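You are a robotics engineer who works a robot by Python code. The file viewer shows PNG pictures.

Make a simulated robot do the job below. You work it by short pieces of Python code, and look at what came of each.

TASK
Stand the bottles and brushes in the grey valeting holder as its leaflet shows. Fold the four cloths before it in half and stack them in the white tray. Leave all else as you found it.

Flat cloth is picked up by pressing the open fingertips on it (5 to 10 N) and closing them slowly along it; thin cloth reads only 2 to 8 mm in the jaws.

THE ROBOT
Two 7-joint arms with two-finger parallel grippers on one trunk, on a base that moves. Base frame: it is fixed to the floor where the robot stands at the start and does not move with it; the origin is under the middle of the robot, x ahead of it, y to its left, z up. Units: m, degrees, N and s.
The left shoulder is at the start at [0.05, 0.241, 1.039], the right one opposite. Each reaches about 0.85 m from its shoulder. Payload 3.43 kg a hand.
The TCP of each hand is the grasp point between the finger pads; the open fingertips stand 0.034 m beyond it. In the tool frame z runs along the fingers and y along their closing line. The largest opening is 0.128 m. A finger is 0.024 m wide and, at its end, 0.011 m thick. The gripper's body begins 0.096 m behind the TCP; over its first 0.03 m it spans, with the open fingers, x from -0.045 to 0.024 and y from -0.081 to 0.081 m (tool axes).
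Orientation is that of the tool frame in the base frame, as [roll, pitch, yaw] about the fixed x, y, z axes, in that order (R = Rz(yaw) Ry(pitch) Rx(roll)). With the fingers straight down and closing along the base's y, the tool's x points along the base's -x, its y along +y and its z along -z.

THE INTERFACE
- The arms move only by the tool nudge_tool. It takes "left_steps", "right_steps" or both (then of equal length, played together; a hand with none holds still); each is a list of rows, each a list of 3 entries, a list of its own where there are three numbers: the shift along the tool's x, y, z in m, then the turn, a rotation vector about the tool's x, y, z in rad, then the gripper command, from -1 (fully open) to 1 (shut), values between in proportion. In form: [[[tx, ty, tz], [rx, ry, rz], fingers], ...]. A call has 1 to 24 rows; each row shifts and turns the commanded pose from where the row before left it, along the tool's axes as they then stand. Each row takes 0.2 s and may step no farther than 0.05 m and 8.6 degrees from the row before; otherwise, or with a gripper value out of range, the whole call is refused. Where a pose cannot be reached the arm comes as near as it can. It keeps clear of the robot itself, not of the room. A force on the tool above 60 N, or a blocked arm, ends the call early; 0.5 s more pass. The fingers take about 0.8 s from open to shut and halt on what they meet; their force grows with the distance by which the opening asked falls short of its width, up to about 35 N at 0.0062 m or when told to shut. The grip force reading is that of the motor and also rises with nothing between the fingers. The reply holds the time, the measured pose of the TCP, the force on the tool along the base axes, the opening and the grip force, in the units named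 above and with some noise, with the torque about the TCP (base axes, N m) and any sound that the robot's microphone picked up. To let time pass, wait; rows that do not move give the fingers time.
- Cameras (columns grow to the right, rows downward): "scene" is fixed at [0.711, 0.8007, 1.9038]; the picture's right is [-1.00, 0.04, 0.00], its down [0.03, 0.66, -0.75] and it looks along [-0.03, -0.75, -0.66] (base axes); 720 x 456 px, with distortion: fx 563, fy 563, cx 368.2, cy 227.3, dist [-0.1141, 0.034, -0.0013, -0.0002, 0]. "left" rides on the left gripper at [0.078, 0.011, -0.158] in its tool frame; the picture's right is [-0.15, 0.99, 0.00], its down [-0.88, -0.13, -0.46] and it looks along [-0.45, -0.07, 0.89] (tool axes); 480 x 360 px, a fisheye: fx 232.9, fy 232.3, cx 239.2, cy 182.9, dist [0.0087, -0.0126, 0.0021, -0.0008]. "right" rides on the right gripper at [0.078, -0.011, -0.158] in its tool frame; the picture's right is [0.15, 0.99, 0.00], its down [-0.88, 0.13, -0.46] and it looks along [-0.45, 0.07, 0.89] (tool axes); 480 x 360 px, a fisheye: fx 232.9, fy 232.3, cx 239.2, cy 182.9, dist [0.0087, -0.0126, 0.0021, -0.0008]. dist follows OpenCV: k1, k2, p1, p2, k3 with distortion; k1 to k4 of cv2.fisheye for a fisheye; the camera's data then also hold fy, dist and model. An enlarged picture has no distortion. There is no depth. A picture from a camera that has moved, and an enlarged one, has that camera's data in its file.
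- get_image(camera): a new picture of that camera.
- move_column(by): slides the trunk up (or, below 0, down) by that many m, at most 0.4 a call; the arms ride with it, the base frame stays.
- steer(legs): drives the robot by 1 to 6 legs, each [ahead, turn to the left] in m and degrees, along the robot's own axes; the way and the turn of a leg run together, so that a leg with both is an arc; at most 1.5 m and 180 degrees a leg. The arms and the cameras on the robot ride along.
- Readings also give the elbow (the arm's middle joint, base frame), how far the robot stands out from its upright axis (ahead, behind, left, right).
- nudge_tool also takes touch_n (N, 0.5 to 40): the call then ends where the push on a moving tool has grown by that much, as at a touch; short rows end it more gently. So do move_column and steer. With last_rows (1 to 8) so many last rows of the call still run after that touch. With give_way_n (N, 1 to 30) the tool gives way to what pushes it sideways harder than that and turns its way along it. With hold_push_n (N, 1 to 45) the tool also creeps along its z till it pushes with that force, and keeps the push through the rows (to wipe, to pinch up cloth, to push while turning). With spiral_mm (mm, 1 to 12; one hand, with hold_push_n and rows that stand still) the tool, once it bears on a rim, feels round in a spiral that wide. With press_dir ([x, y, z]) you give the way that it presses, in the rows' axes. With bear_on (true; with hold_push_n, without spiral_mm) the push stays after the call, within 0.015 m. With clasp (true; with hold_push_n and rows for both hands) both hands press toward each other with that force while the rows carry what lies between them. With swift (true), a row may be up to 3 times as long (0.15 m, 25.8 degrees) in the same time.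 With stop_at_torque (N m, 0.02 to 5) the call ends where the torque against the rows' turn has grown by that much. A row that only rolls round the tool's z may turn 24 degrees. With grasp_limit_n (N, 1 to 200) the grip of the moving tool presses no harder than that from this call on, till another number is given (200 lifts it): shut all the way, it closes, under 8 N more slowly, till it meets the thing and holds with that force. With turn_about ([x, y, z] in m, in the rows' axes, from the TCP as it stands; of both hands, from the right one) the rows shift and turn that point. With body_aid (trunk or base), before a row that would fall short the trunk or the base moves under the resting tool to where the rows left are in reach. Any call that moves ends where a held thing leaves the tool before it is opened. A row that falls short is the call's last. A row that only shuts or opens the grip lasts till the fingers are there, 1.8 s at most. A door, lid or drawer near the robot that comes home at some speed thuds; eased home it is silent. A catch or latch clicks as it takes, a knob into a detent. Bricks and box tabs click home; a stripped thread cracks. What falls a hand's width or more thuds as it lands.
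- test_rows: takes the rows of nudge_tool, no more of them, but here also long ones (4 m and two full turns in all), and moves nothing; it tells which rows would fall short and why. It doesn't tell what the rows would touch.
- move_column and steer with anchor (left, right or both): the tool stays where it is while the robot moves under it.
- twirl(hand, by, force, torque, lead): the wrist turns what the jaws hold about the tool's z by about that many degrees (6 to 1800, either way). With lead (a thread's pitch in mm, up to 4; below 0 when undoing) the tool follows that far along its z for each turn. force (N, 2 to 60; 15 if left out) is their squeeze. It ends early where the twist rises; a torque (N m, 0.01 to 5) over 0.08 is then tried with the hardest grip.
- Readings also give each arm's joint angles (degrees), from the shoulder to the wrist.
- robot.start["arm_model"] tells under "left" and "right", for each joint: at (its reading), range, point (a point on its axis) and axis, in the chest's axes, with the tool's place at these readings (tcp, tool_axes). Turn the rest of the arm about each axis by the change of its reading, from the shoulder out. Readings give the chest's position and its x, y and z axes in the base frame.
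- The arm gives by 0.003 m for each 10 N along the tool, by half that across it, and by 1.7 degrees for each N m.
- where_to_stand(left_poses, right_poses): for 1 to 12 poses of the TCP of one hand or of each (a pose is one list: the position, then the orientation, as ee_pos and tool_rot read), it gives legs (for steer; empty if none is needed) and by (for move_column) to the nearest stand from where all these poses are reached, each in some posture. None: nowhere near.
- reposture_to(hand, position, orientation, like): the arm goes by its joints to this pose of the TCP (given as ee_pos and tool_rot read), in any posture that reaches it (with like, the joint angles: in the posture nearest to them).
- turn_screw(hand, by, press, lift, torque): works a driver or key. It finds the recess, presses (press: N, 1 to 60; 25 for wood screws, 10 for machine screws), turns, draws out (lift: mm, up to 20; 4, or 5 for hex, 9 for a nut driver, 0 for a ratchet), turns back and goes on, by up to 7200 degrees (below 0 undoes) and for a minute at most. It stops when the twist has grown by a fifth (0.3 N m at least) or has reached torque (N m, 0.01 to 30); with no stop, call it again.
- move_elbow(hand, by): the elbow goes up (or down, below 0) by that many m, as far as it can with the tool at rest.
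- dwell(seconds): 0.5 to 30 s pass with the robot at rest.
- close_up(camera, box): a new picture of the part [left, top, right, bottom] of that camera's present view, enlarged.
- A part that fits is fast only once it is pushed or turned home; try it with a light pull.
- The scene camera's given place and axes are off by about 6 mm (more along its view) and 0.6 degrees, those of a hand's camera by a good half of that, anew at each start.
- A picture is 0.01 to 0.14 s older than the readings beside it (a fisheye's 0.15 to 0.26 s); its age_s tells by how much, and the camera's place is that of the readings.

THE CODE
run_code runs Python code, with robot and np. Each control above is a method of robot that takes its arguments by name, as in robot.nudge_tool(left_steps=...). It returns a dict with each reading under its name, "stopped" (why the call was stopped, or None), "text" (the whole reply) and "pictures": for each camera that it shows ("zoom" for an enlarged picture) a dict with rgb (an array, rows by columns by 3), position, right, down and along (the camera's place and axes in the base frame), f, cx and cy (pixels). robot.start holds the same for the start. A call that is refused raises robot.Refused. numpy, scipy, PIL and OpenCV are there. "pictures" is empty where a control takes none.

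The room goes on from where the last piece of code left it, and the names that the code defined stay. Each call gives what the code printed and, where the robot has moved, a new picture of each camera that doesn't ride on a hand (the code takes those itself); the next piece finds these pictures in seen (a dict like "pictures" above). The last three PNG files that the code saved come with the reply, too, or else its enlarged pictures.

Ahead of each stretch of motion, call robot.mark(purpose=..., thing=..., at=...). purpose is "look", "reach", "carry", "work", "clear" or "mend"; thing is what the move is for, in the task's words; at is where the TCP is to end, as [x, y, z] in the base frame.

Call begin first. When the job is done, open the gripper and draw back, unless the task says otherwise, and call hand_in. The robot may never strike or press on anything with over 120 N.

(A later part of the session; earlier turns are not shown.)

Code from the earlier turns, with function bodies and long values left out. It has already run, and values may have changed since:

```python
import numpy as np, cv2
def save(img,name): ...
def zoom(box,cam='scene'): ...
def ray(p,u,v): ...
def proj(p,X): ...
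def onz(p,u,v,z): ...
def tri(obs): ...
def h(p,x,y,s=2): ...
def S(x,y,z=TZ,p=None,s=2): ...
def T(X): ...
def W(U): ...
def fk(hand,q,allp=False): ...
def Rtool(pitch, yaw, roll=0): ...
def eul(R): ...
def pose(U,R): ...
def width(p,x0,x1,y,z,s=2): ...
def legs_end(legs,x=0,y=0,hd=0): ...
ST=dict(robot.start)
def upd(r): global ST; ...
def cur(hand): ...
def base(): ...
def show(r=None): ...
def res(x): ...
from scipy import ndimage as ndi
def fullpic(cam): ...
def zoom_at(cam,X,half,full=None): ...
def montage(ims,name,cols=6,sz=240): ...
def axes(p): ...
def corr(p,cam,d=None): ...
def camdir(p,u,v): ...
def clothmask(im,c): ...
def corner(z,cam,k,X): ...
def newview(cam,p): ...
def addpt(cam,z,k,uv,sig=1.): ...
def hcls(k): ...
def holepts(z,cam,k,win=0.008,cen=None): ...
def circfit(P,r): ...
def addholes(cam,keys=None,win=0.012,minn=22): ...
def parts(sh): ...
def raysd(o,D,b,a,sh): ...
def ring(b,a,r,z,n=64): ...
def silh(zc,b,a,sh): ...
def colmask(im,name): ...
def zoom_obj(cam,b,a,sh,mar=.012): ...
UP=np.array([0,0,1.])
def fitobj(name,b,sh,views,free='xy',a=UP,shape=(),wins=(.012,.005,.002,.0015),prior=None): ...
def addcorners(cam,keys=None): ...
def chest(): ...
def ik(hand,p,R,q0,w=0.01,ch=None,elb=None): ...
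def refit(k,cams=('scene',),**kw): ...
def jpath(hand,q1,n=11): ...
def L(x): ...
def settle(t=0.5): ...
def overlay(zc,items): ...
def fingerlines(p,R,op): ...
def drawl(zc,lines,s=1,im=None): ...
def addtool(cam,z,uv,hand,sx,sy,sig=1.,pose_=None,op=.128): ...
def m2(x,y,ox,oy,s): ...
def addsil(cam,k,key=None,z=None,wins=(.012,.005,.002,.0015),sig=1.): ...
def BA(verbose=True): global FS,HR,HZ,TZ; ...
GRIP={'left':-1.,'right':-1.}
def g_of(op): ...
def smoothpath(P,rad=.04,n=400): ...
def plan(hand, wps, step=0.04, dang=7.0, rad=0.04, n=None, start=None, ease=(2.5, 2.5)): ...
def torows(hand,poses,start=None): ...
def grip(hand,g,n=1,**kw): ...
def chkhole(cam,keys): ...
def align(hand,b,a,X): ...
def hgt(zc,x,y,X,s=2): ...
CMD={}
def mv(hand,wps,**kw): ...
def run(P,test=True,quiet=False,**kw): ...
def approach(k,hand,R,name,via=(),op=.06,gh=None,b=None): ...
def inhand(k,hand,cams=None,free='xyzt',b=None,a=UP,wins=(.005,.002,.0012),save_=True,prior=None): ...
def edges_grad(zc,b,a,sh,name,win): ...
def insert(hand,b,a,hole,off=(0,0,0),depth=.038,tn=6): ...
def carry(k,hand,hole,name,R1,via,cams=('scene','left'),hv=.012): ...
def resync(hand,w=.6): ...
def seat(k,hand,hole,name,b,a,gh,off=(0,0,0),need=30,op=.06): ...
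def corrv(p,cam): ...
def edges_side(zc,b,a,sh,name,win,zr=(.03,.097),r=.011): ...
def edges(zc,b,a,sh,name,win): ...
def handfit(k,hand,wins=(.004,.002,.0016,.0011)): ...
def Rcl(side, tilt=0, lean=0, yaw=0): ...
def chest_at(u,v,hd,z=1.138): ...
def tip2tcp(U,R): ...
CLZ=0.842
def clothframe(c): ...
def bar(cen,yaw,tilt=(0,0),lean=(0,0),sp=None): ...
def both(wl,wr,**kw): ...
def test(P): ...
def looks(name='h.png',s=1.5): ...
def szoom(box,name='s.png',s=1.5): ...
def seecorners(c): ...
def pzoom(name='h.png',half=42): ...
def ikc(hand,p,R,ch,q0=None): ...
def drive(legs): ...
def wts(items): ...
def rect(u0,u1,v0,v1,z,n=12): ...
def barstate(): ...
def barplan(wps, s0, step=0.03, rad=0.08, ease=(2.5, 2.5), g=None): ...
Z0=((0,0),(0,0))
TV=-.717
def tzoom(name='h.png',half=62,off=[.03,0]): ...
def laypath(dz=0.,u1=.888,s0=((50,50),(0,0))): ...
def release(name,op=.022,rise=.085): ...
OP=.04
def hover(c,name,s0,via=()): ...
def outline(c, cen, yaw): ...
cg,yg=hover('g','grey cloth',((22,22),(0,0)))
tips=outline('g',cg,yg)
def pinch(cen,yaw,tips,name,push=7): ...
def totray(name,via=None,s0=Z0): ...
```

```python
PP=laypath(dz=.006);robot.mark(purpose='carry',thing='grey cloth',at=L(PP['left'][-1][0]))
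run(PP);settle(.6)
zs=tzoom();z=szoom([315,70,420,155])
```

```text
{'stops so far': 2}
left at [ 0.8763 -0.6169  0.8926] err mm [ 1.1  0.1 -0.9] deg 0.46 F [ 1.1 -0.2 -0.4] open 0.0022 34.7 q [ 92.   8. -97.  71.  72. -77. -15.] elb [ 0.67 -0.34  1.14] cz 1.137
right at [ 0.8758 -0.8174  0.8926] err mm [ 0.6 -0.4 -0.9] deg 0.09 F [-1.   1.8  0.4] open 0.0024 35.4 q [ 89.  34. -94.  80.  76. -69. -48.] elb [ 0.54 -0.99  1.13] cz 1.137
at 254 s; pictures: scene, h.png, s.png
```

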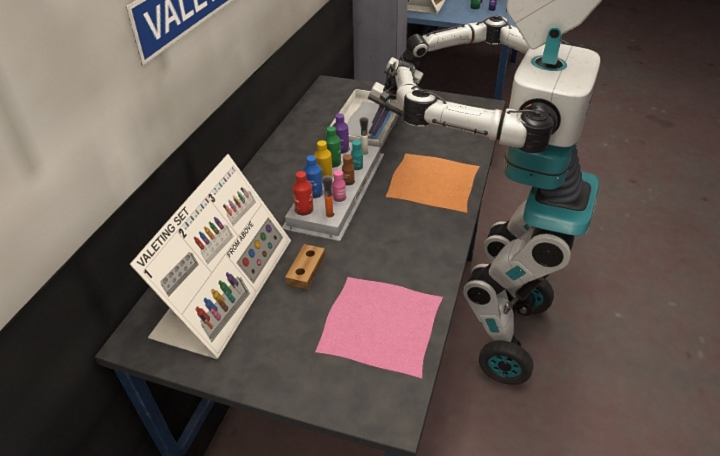

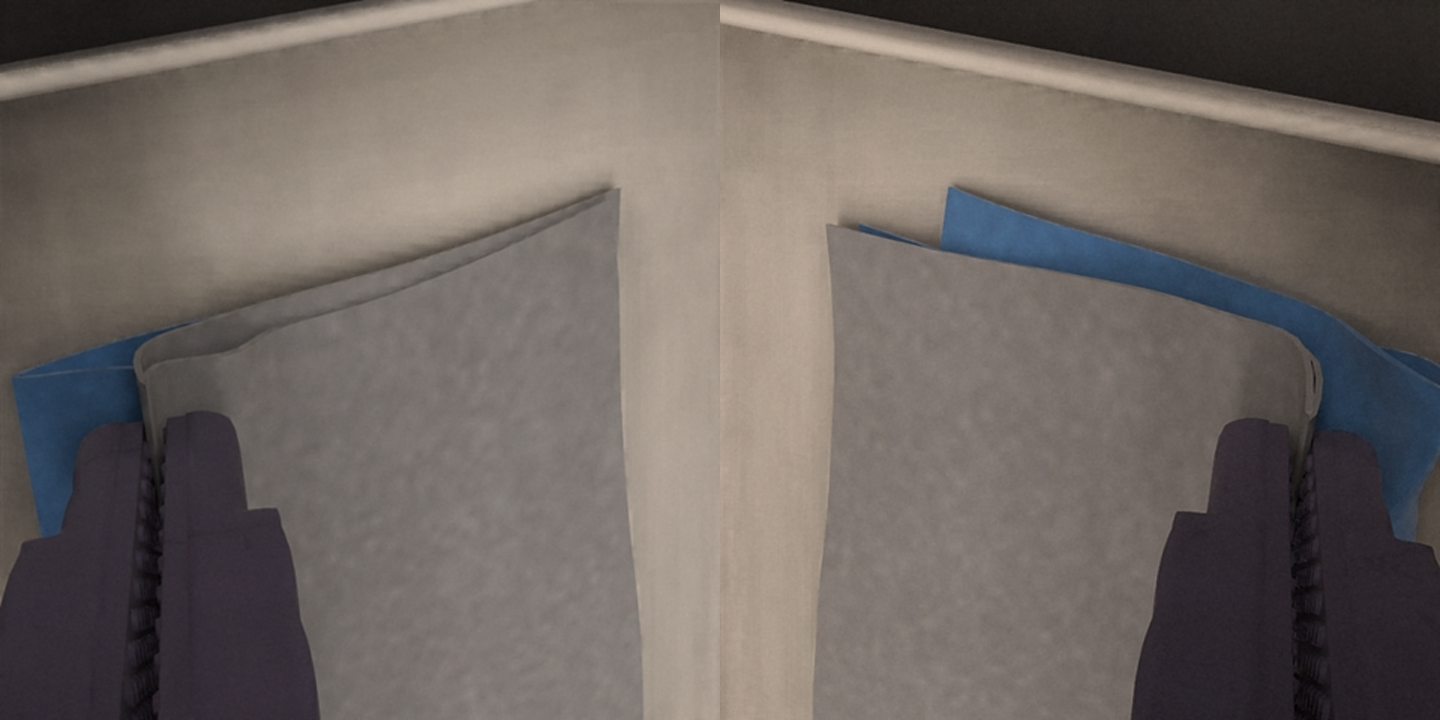

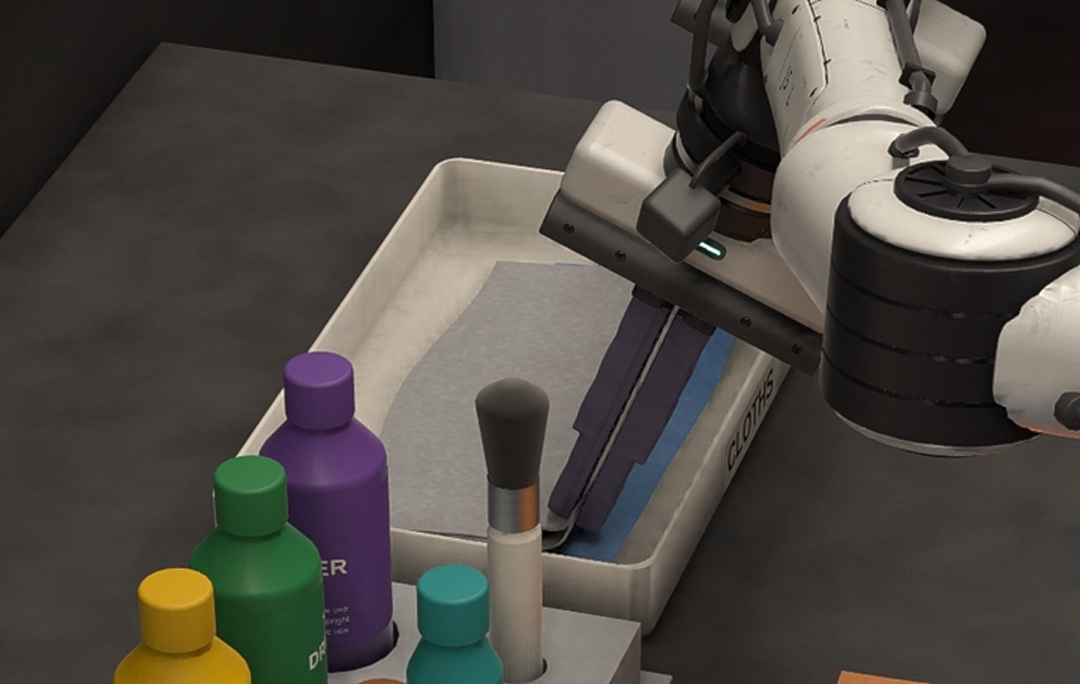

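```python
release('grey cloth')
zs=tzoom('t.png')
c0,_,_=barstate()
co,yo=hover('o','orange cloth',((22,22),(0,0)),via=[([.70,-.66,.945],0,(5,5),(0,0))])
tips=outline('o',co,yo);looks();z=szoom([315,70,420,155])
```

```text
0.0224 0.0224 None
{'stops so far': 2}
left at [ 0.8435 -0.6168  0.9711] err mm [-0.8  0.  -0.2] deg 0.18 F [ 1.7 -0.6 -2.2] open 0.0224 0.0 q [ 98.  10. -92.  79.  76. -86. -12.] elb [ 0.67 -0.33  1.18] cz 1.1373
right at [ 0.8437 -0.8172  0.9712] err mm [-0.1  0.1 -0.1] deg 0.10 F [0.5 0.1 0.8] open 0.0224 0.1 q [ 96.  39. -90.  89.  80. -78. -46.] elb [ 0.52 -1.01  1.16] cz 1.1373
[ 0.626  -0.4291  0.842 ] -0.21365125997263074
{'stops so far': 2}
left at [ 0.6268 -0.3295  0.9032] err mm [ 0.4 -0.4 -0.8] deg 0.33 F [-0.1  0.2  0.7] open 0.0402 0.0 q [ 88.  72. -88. 136.  90. -91. -18.] elb [ 0.51 -0.05  1.14] cz 1.1375
right at [ 0.6257 -0.5289  0.9029] err mm [ 0.1  0.2 -1.1] deg 0.36 F [ 0.6 -0.3  1.8] open 0.0404 0.0 q [ 94.   1. -93.  99.  93. -87.   0.] elb [ 0.6  -0.83  1.16] cz 1.1375
left [-0.12    0.1276  0.1228  0.1236  0.1212] -> pinch at [0.0038 0.0975]
right [-0.1236  0.1244 -0.1322 -0.13   -0.1326] -> pinch at [ 0.0004 -0.1066]
at 261 s; pictures: scene, t.png, h.png, s.png
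```

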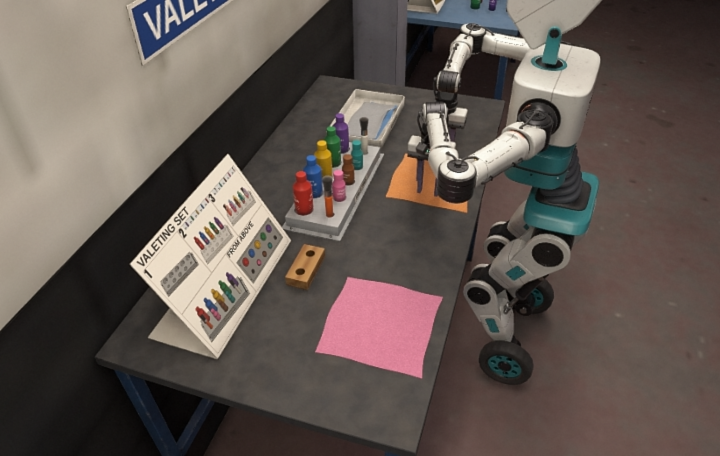

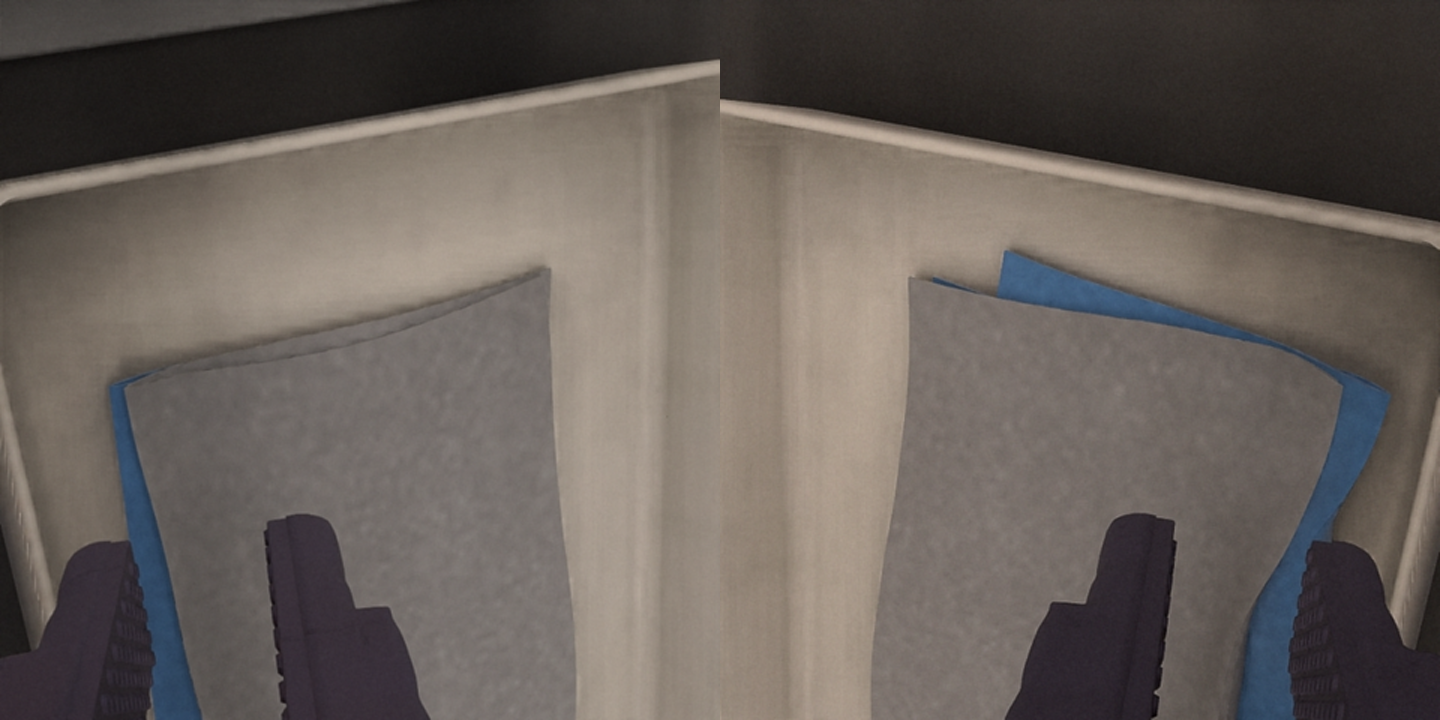

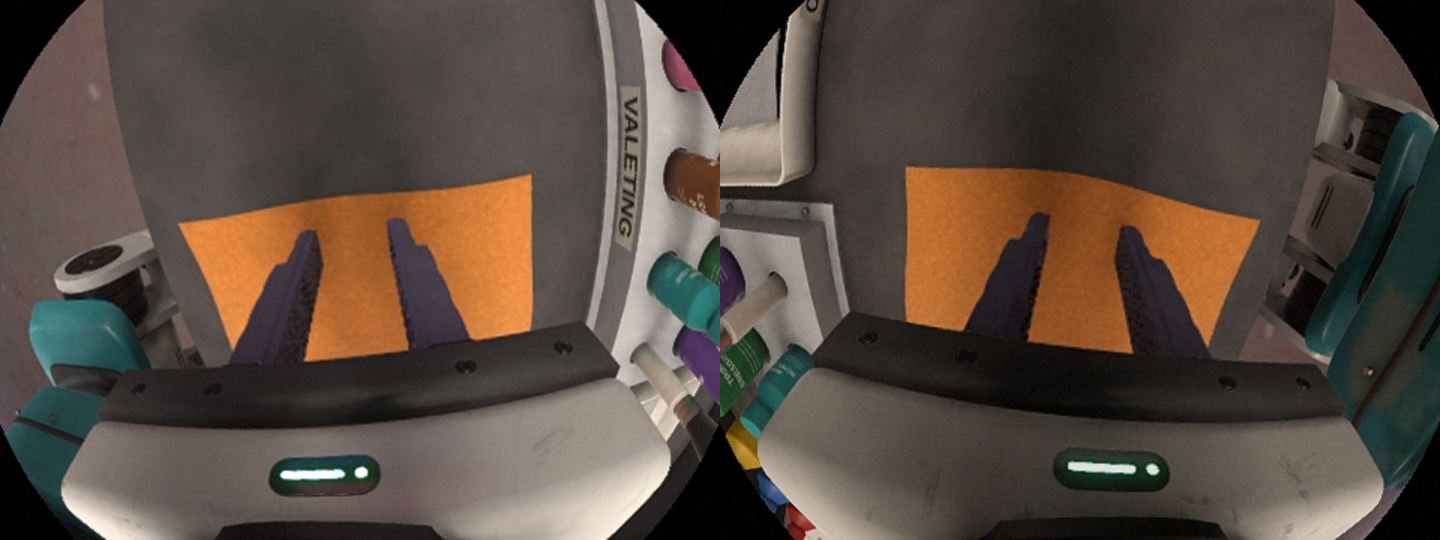

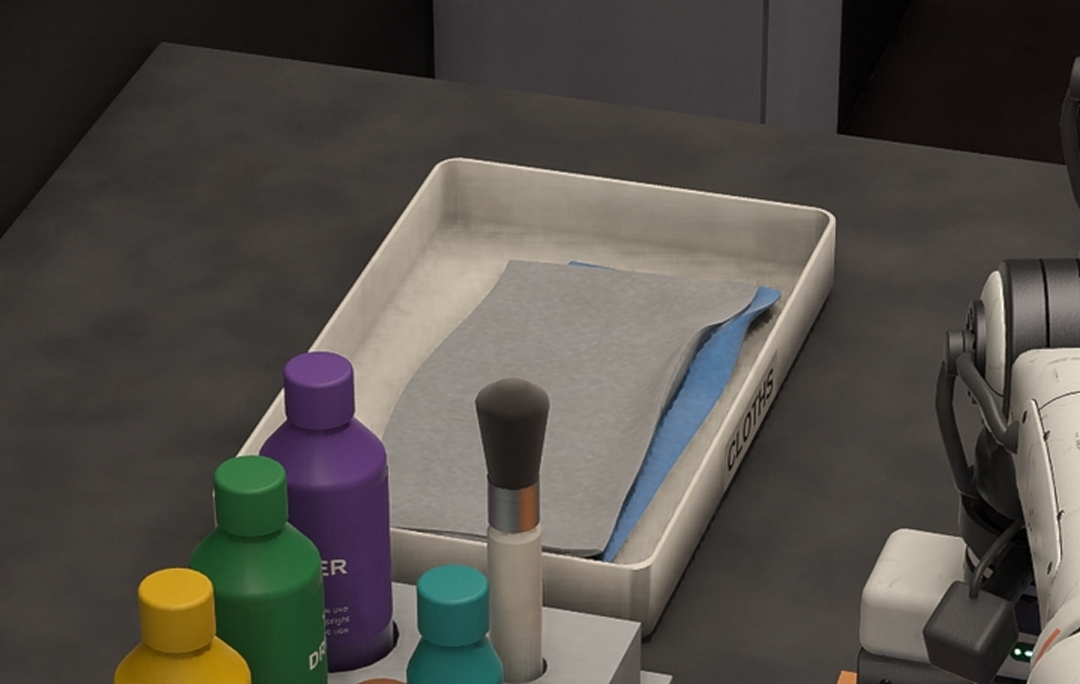

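```python
pinch(co,yo,tips,'orange cloth');pzoom(half=60)
```

```text
{'stops so far': 2}
left at [ 0.6289 -0.3308  0.8766] err mm [-0.  -0.4  0.3] deg 0.33 F [ 1.   1.1 -0.6] open 0.0402 0.0 q [ 87.  71. -92. 135.  86. -87. -19.] elb [ 0.52 -0.05  1.13] cz 1.1379
right at [ 0.6249 -0.5325  0.8762] err mm [ 0.1 -0.  -0.1] deg 0.30 F [0.3 0.  1.1] open 0.0404 0.1 q [ 92.   2. -96. 100.  91. -84.   0.] elb [ 0.61 -0.83  1.15] cz 1.1379
{'left_mean force': [1.65, 0.88, 6.88], 'right_mean force': [-1.63, 0.71, 6.87], 'stops so far': 2} None
left [ 0.6295 -0.3309  0.8758] F [0.9 1.3 8.8] open 0.0024 34.9
right [ 0.6242 -0.5316  0.8757] F [-2.1  0.5  7. ] open 0.0052 4.9
at 271 s; pictures: scene, h.png
```

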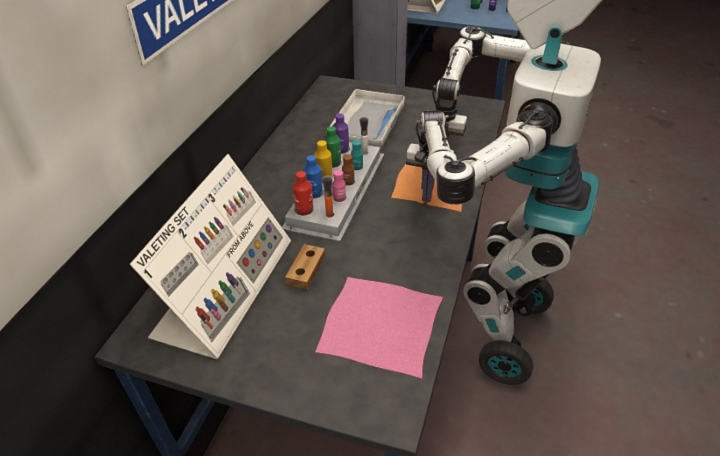

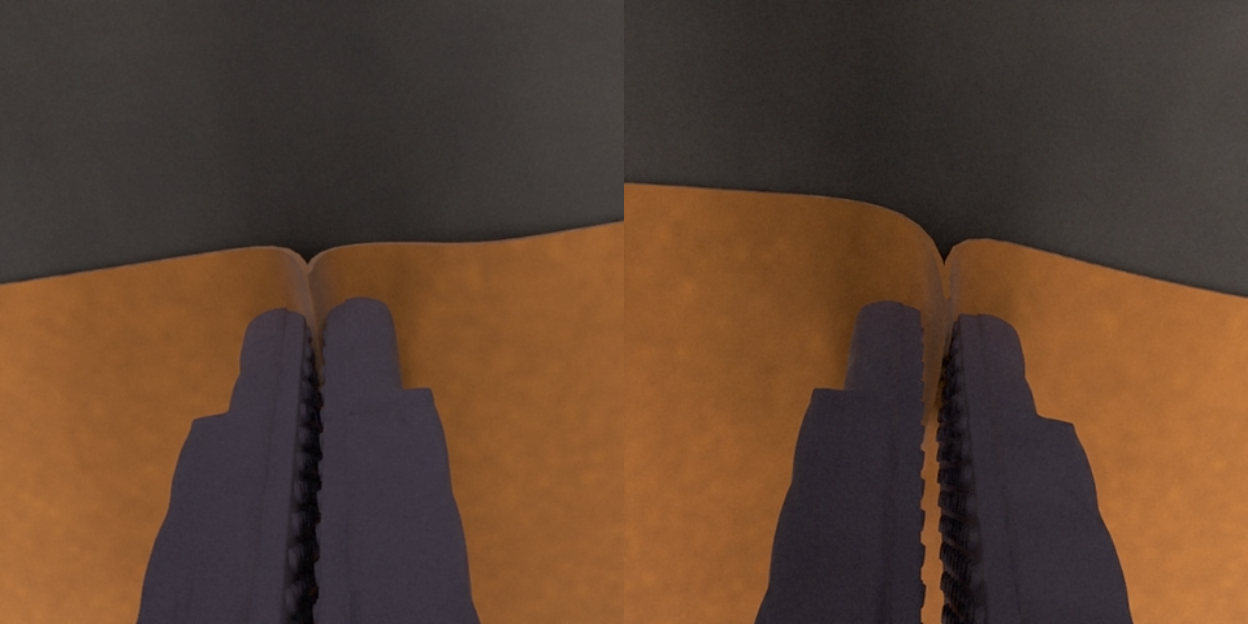

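```python
robot.mark(purpose='work',thing='orange cloth',at=L(cur('left')[0]+UP*.18))
run({hd:[(CMD[hd][0]+UP*d,CMD[hd][1],1.) for d in(.002,.004,.005,.006)] for hd in('left','right')});settle()
print(ST['left_opening'],ST['left_gripper_force'],ST['right_opening'],ST['right_gripper_force'])
```

```text
{'stops so far': 2}
left at [ 0.6289 -0.3303  0.8784] err mm [-0.6  0.5 -3.4] deg 0.19 F [ 1.   1.5 -1.1] open 0.0022 35.1 q [ 86.  71. -91. 135.  86. -87. -19.] elb [ 0.52 -0.05  1.13] cz 1.1377
right at [ 0.6248 -0.532   0.8791] err mm [ 0.7 -0.4 -2.6] deg 0.35 F [-1.   0.7  0.3] open 0.0024 34.8 q [ 92.   2. -96. 100.  91. -84.   0.] elb [ 0.61 -0.83  1.14] cz 1.1377
0.0022 35.2 0.0024 35.0
at 273 s; pictures: scene
```

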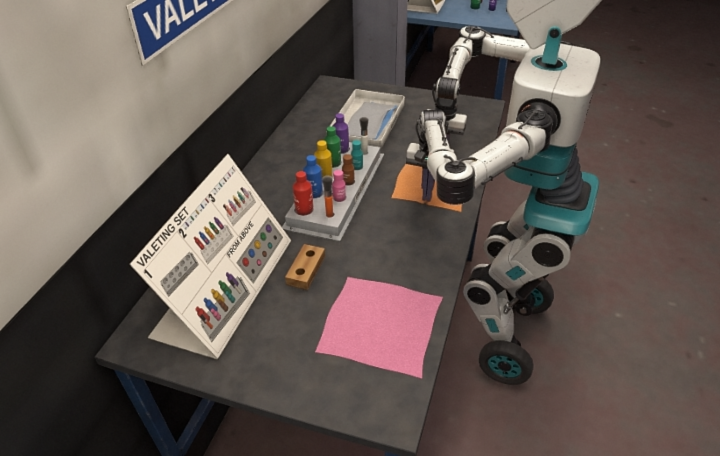

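```python
c0,y0,_=barstate()
totray('orange cloth',via=[([c0[0],c0[1],1.03],y0,(0,0),(0,0)),([.745,TV+.02,1.025],0,(14,14),(0,0))]);looks();z=szoom([300,60,420,160])
```

```text
{'stops so far': 2}
{'stops so far': 2}
left at [ 1.0329 -0.6166  0.993 ] err mm [ 0.9  0.4 -0.9] deg 0.31 F [-0.   0.4  0.5] open 0.0024 34.9 q [  95.   -0. -100.   48.   55.  -61.  -21.] elb [ 0.66 -0.38  1.16] cz 1.1401
right at [ 1.0327 -0.817   0.9939] err mm [ 0.7 -0.   0. ] deg 0.09 F [-1.4  1.7  0.4] open 0.0024 35.3 q [ 88.  22. -85.  57.  59. -49. -54.] elb [ 0.58 -0.94  1.13] cz 1.1401
at 282 s; pictures: scene, h.png, s.png
```

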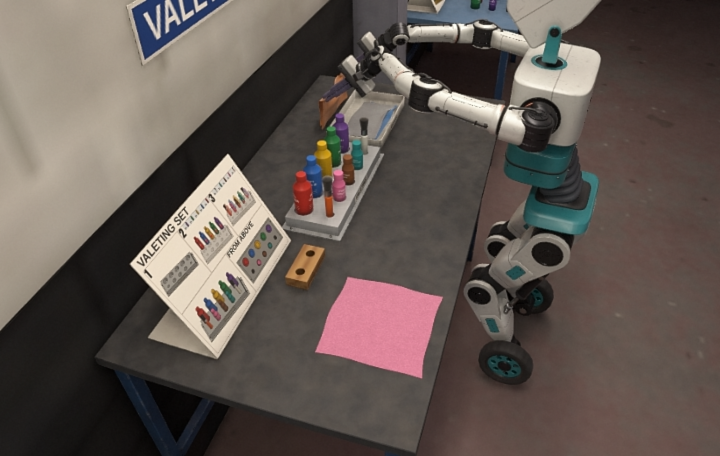

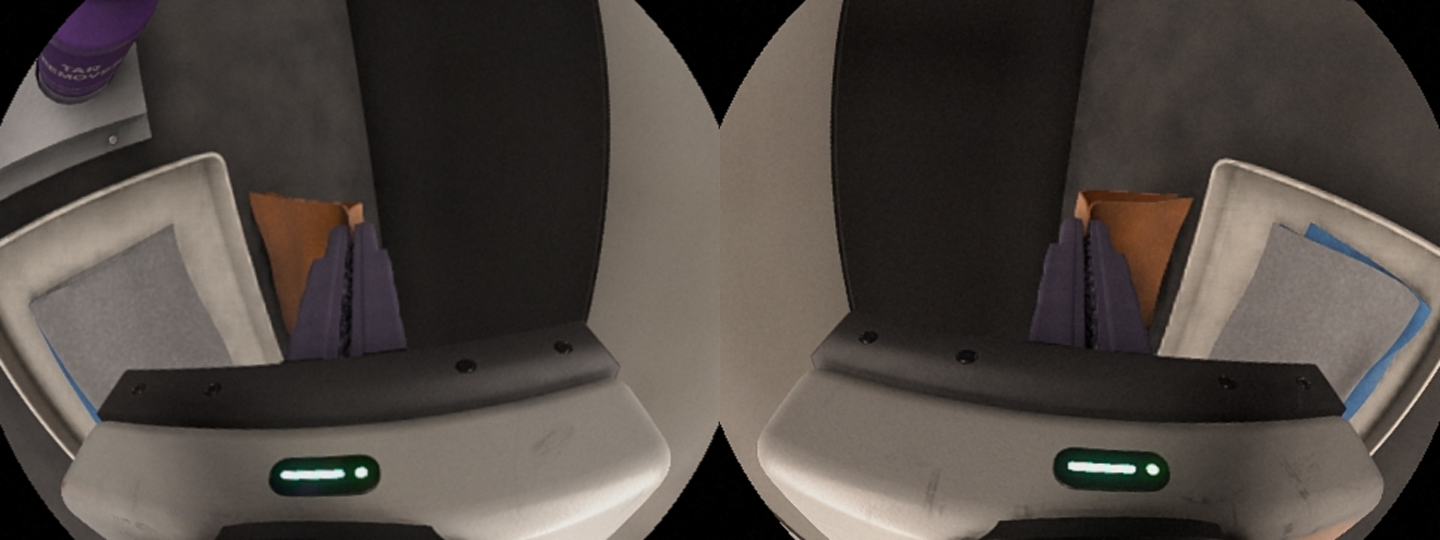

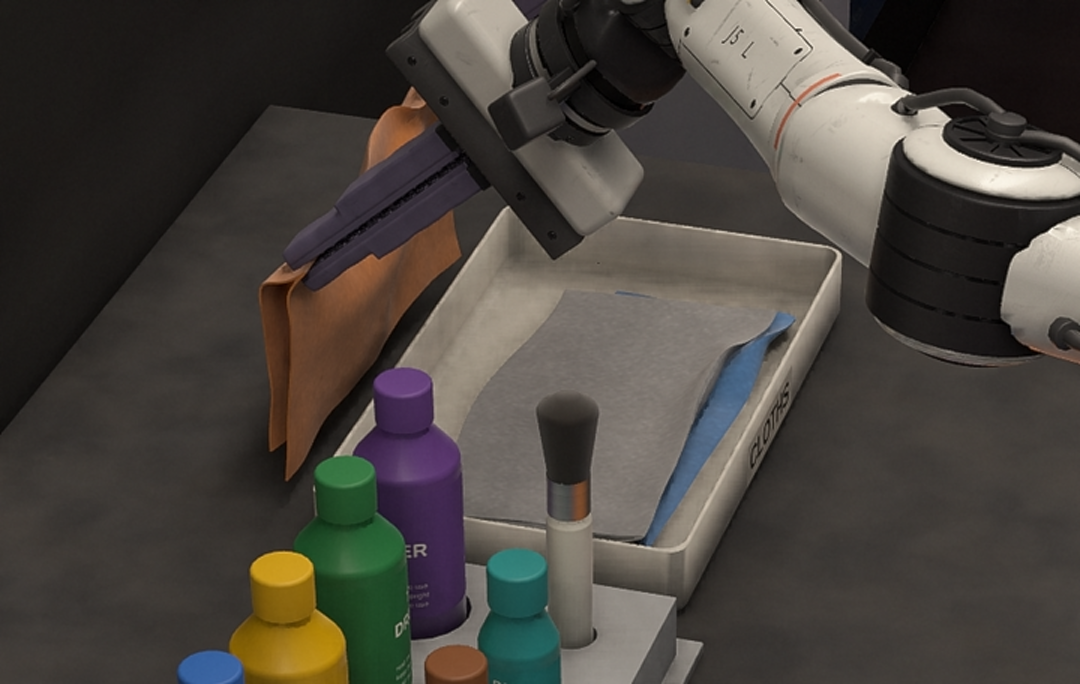

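```python
def laypath(dz=0.,u1=.890,s0=((50,50),(0,0)),tl=31):
    return barplan([([1.0,TV,.945],0,(44,44),(0,0)),([.935,TV,.895+dz*.6],0,(36,36),(0,0)),([u1+.012,TV,.865+dz],0,(tl+1,tl+1),(0,0)),([u1,TV,.856+dz],0,(tl,tl),(0,0))],s0,step=.016,rad=[.03,.03,.008],ease=(2,2))
PP=laypath(dz=.013);robot.mark(purpose='carry',thing='orange cloth',at=L(PP['left'][-1][0]))
run(PP);settle(.6)
zs=tzoom();z=szoom([315,70,420,155])
```

```text
{'stops so far': 2}
left at [ 0.8724 -0.6165  0.8982] err mm [-0.1  0.5  0.1] deg 0.25 F [ 0.9 -0.3 -0.1] open 0.0022 35.1 q [  92.    9. -100.   81.   62.  -76.   -5.] elb [ 0.67 -0.33  1.15] cz 1.1377
right at [ 0.8728 -0.8174  0.8975] err mm [ 0.3 -0.4 -0.6] deg 0.20 F [-0.   0.9  0.5] open 0.0024 35.7 q [ 84.  39. -89.  91.  63. -66. -41.] elb [ 0.52 -1.01  1.11] cz 1.1377
at 287 s; pictures: scene, h.png, s.png
```

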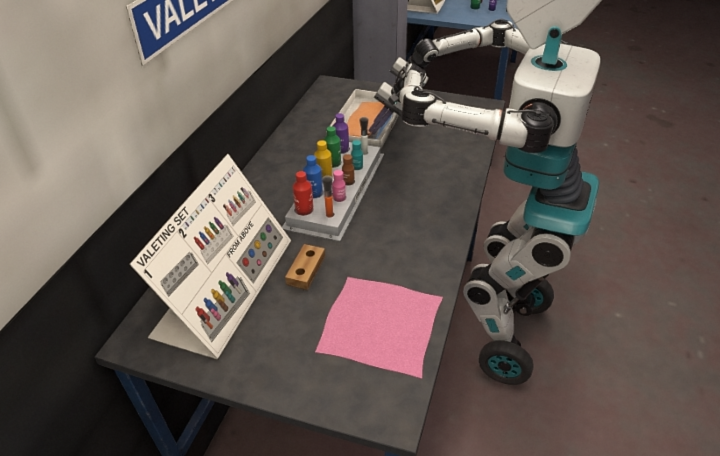

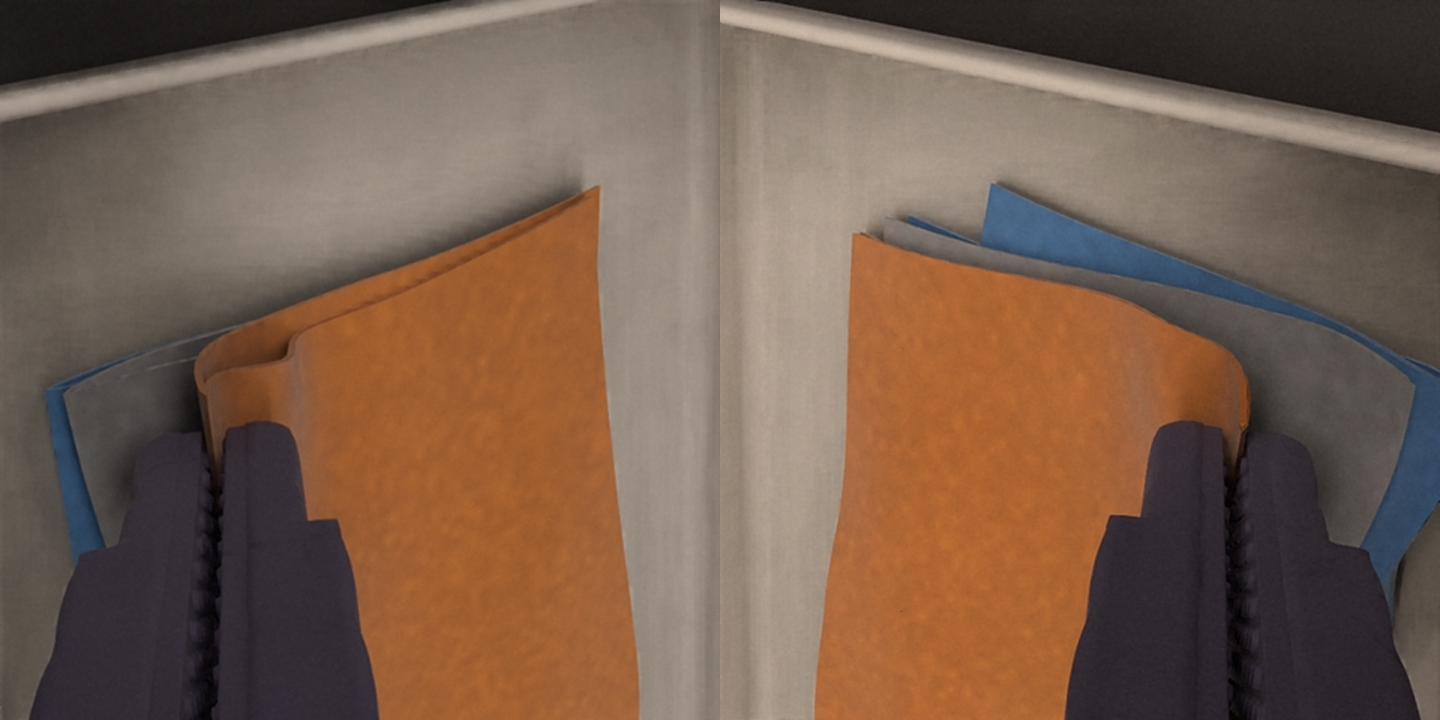

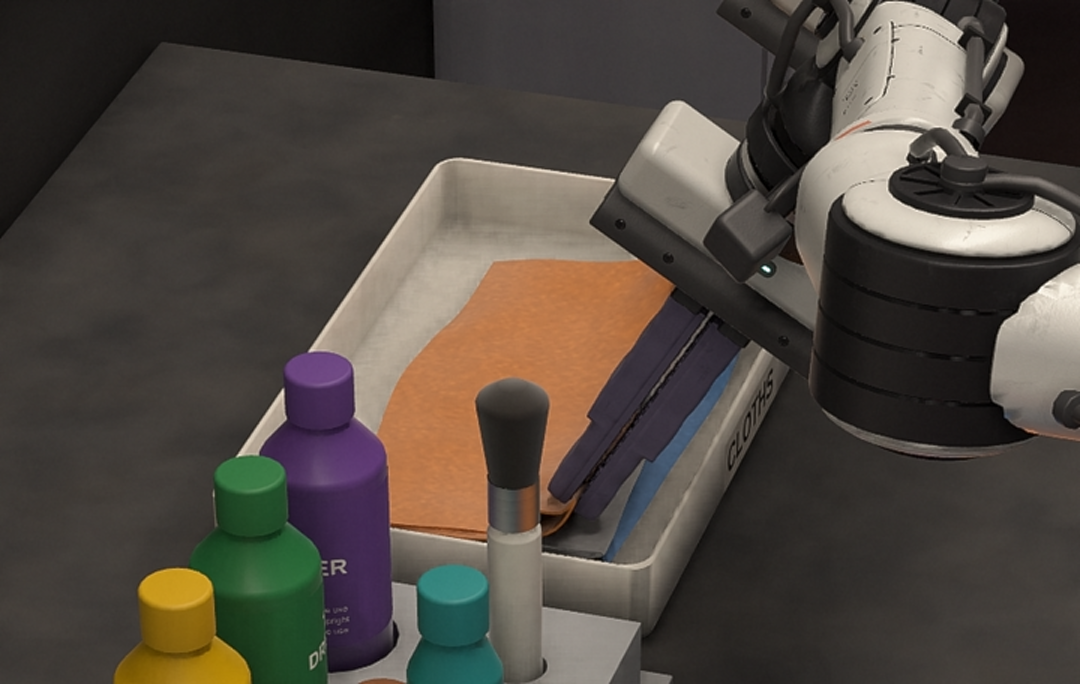

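```python
def release2(name,end,s0,op=.022):
    robot.mark(purpose='clear',thing=name,at=L(bar(end[0],end[1],end[2])['left'][0]))
    rows=[[[0,0,0],[0,0,0],g_of(op)]]
    r=upd(robot.nudge_tool(left_steps=rows,right_steps=rows));print(ST['left_opening'],ST['right_opening'],r['stopped'])
    for hd in CMD: GRIP[hd]=g_of(op);resync(hd,.3)
    c0,y0,_=barstate()
    PP=barplan([(c0+[-.06,0,.055],0,s0[0],(0,0)),end],s0,step=.028,rad=.03,ease=(4,2.5))
    run(PP);settle(.6)
    for hd in CMD: resync(hd,.3)
release2('orange cloth',([.715,-.63,.96],-10,(5,5),(0,0)),((31,31),(0,0)))
looks();z=szoom([315,70,420,155])
```

```text
0.0224 0.0224 None
{'stops so far': 2}
left at [ 0.729  -0.5317  0.9935] err mm [-0.5 -0.7 -0.4] deg 0.41 F [ 2.4 -1.7 -1.7] open 0.0224 0.1 q [101.  27. -87. 102.  96. -94. -17.] elb [ 0.65 -0.23  1.19] cz 1.1376
right at [ 0.6944 -0.7274  0.9938] err mm [-0.3  0.6 -0.1] deg 0.23 F [-0.1  0.8  0. ] open 0.0224 0.0 q [ 97.  34. -82. 107.  95. -98. -14.] elb [ 0.54 -0.99  1.18] cz 1.1376
at 291 s; pictures: scene, h.png, s.png
```

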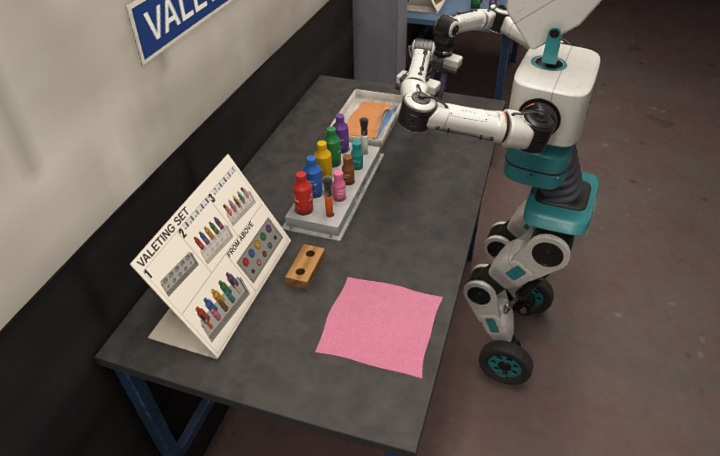

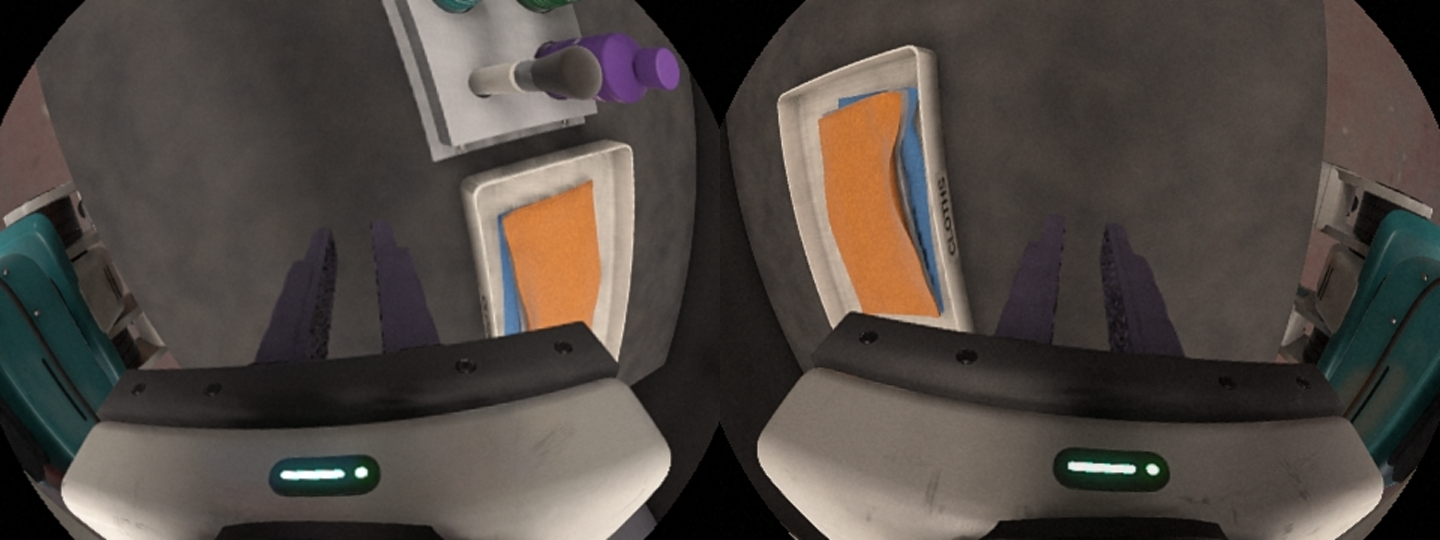

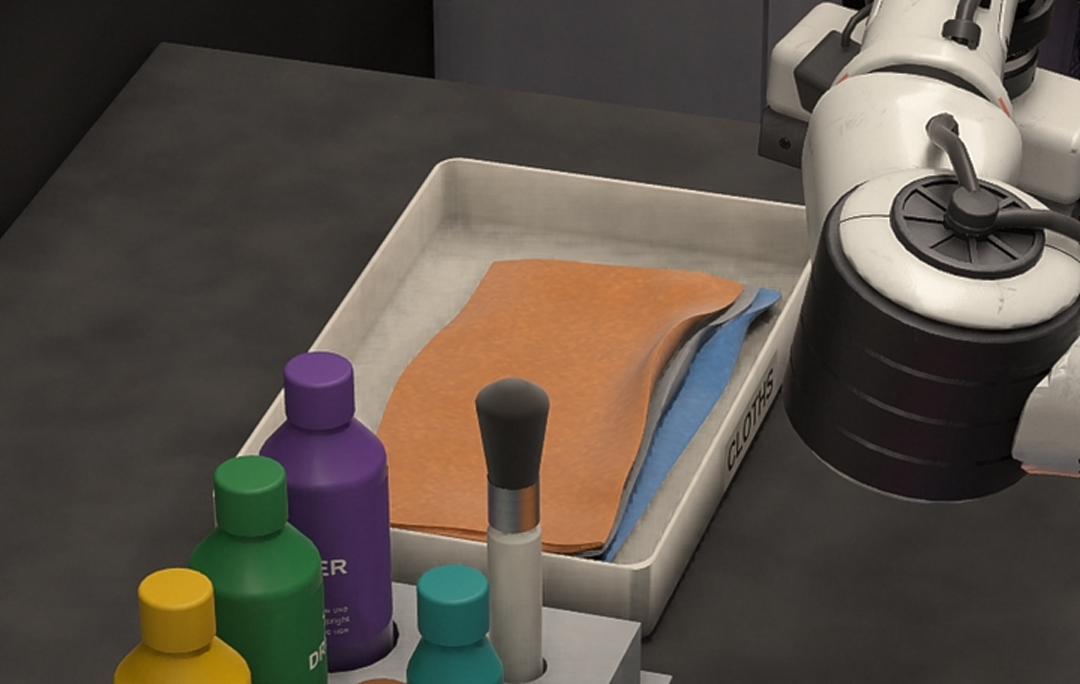

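```python
zr=zoom([50,40,175,220],'right');zl=zoom([310,100,430,230],'left')
save(np.concatenate([cv2.resize(q['rgb'],None,fx=1.5,fy=1.5,interpolation=cv2.INTER_CUBIC) for q in(zl,zr)],1),'h.png')
zs_=zoom([360,98,400,143]);save(cv2.resize(zs_['rgb'],None,fx=1.5,fy=1.5,interpolation=cv2.INTER_CUBIC),'s.png')
```

```text
at 291 s; pictures: h.png, s.png
```

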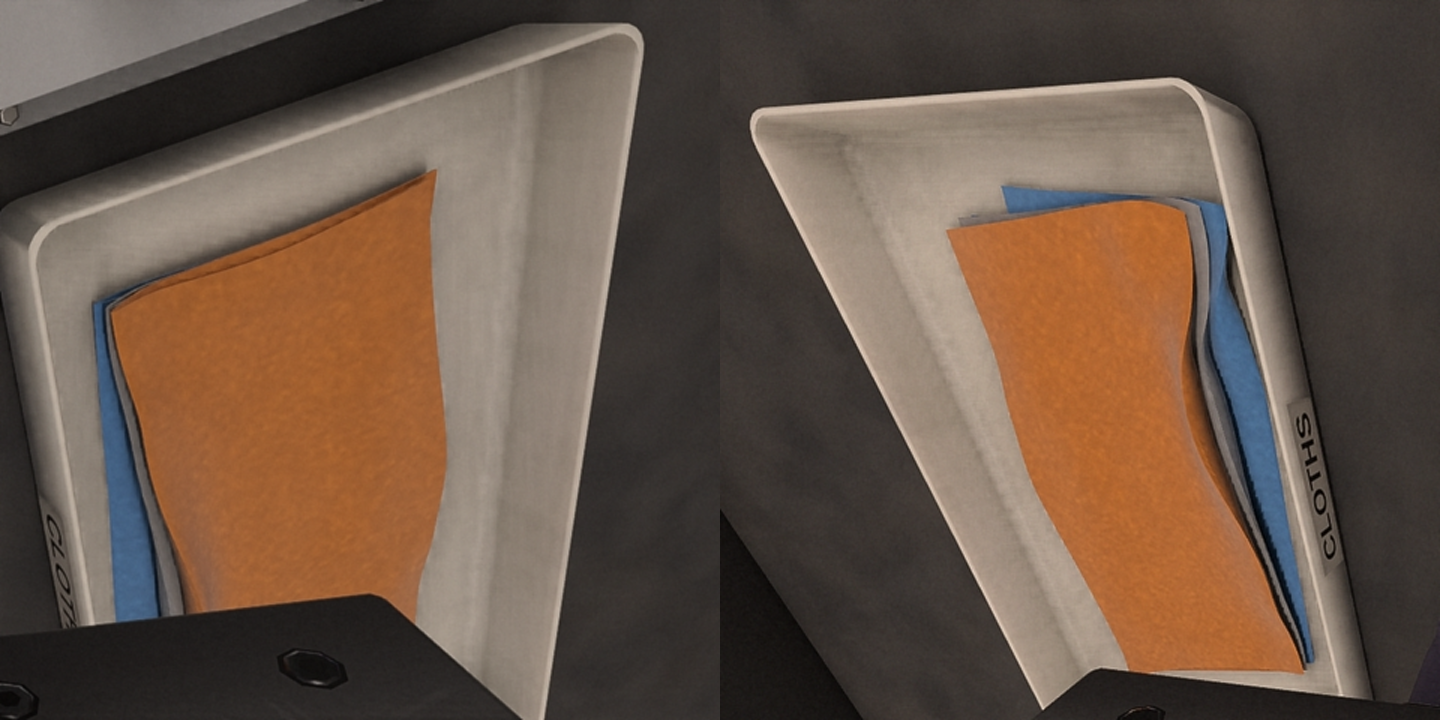

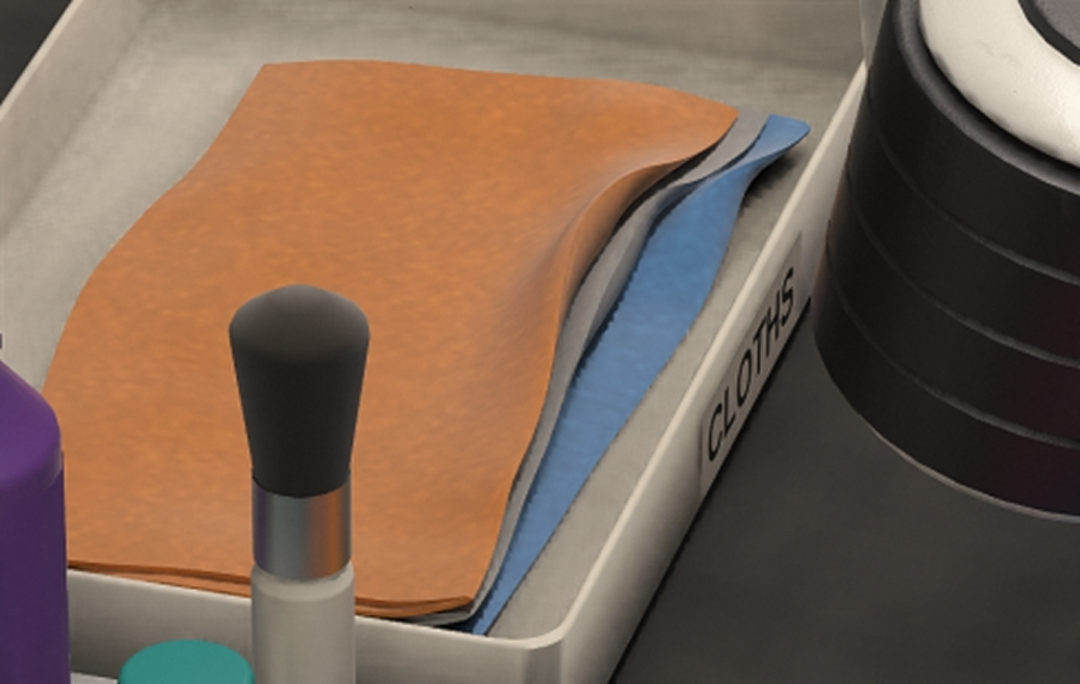

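```python
b0,h0=base()
legs=[[-.09,0.],[0.,float(88-h0)],[.265,0.],[float(.09*np.radians(56)),-56.]]
e=legs_end(legs,b0[0],b0[1],h0);print(e)
cp,yp,_,_=clothframe('p');ch=chest_at(*e)
for zt in(.842,1.02):
    B=bar([cp[0],cp[1],zt],yp)
    for hh in B: q,er,el,wr=ikc(hh,*B[hh],ch);print(hh,q.round(),round(er,4))
robot.mark(purpose='reach',thing='pink cloth',at=L(bar(cp,yp)['left'][0]))
drive(legs)
```

```text
(np.float64(0.24081675851792242), np.float64(-0.2029805131142301), np.float64(32.00000000000001))
left [ 89.  29. -93.  68.  91. -86. -82.] 0.0
right [ 86.   6. -90.  77.  86. -89.  13.] 0.0
left [ 104.   25.  -86.   60.   97. -105.  -85.] 0.0
right [ 104.    3.  -81.   70.  100. -103.   10.] 0.0
cut None None
stopped None clock 300.4 base [ 0.2388 -0.204   1.1376] 33.146023905145405
left [0.5666 0.1064 0.9932] pitch 84.9 yaw 31.0 F [1.0, 0.9, -1.4] M [-0.03, 0.09, 0.29] open 0.0224 0.1 q [101.0, 27.2, -86.8, 101.8, 96.4, -94.5, -17.1] elb [0.3149 0.2819 1.193 ]
right [ 0.6685 -0.0651  0.9934] pitch 85.0 yaw 33.0 F [0.3, -0.4, 1.6] M [0.09, -0.11, 0.03] open 0.0224 0.0 q [97.2, 33.8, -81.9, 106.8, 94.6, -98.4, -14.1] elb [ 0.7207 -0.3635  1.174 ]
at 300 s; pictures: scene
```

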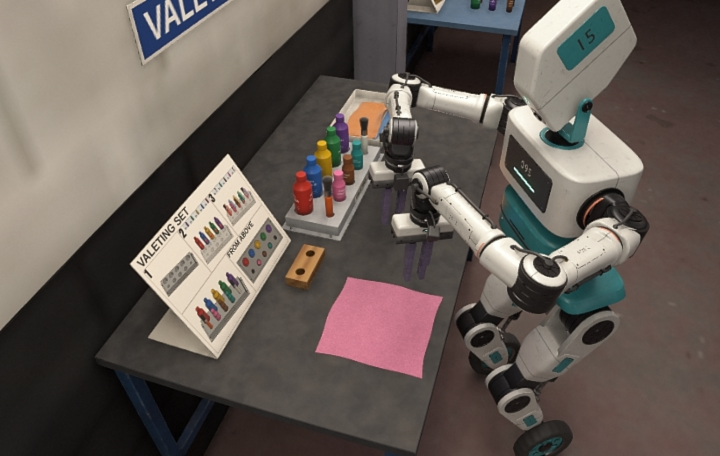

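```python
cp,yp=hover('p','pink cloth',((5,5),(0,0)))
tips=outline('p',cp,yp)
assert all(np.linalg.norm(tips[hd][:2]-T(bar(cp,yp)[hd][0])[:2])<.011 for hd in tips)
pinch(cp,yp,tips,'pink cloth')
robot.mark(purpose='work',thing='pink cloth',at=L(cur('left')[0]+UP*.17))
if min(ST['left_gripper_force'],ST['right_gripper_force'])<20:
    run({hd:[(CMD[hd][0]+UP*d,CMD[hd][1],1.) for d in(.002,.004,.005,.006)] for hd in('left','right')});settle()
print(ST['left_opening'],ST['left_gripper_force'],ST['right_opening'],ST['right_gripper_force'])
pzoom(half=60)
```

```text
[0.6252 0.1703 0.842 ] 0.7914128304110193
{'stops so far': 2}
left at [0.6233 0.2698 0.9038] err mm [-0.5 -0.5 -0.2] deg 0.45 F [-0.1  1.7  0.9] open 0.0402 0.0 q [ 91.  26. -91.  66.  91. -90. -83.] elb [0.32 0.28 1.14] cz 1.1379
right at [0.626  0.071  0.9043] err mm [-0.6  0.7  0.3] deg 0.44 F [-0.5  1.2  1.8] open 0.0404 0.1 q [ 89.   7. -88.  79.  89. -91.  14.] elb [ 0.68 -0.23  1.13] cz 1.1379
left [-0.1206  0.1268  0.124   0.1248  0.1222] -> pinch at [0.0031 0.0987]
right [-0.1236  0.1244 -0.132  -0.1298 -0.1324] -> pinch at [ 0.0004 -0.1064]
{'stops so far': 2}
left at [0.6258 0.2696 0.8764] err mm [-0.2 -0.1  0.1] deg 0.14 F [0.7 2.2 1.7] open 0.0404 0.1 q [ 88.  26. -91.  65.  89. -87. -84.] elb [0.33 0.28 1.13] cz 1.1379
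right at [0.6259 0.0672 0.8765] err mm [0.1 0.1 0.2] deg 0.24 F [-1.1  0.3  0.9] open 0.0404 0.0 q [ 87.   8. -90.  79.  87. -89.  14.] elb [ 0.68 -0.23  1.12] cz 1.1379
{'left_mean force': [1.29, 0.67, 6.75], 'right_mean force': [-1.65, 1.75, 6.72], 'stops so far': 2} None
left [0.6272 0.2686 0.876 ] F [1.7 0.8 7. ] open 0.0024 34.9
right [0.6245 0.0676 0.8756] F [-2.5  1.1  8.9] open 0.0062 4.4
{'stops so far': 2}
left at [0.6258 0.2697 0.8777] err mm [-1.5  1.1 -4.3] deg 0.14 F [ 1.  -0.3 -1.4] open 0.0024 34.2 q [ 88.  26. -91.  65.  89. -88. -83.] elb [0.33 0.28 1.13] cz 1.1379
right at [0.6259 0.0674 0.8776] err mm [ 1.5 -0.2 -4. ] deg 0.37 F [-1.   1.   0.1] open 0.0024 34.7 q [ 86.   8. -90.  79.  87. -89.  14.] elb [ 0.68 -0.23  1.12] cz 1.1379
0.0024 35.6 0.0024 34.7
at 315 s; pictures: scene, h.png
```

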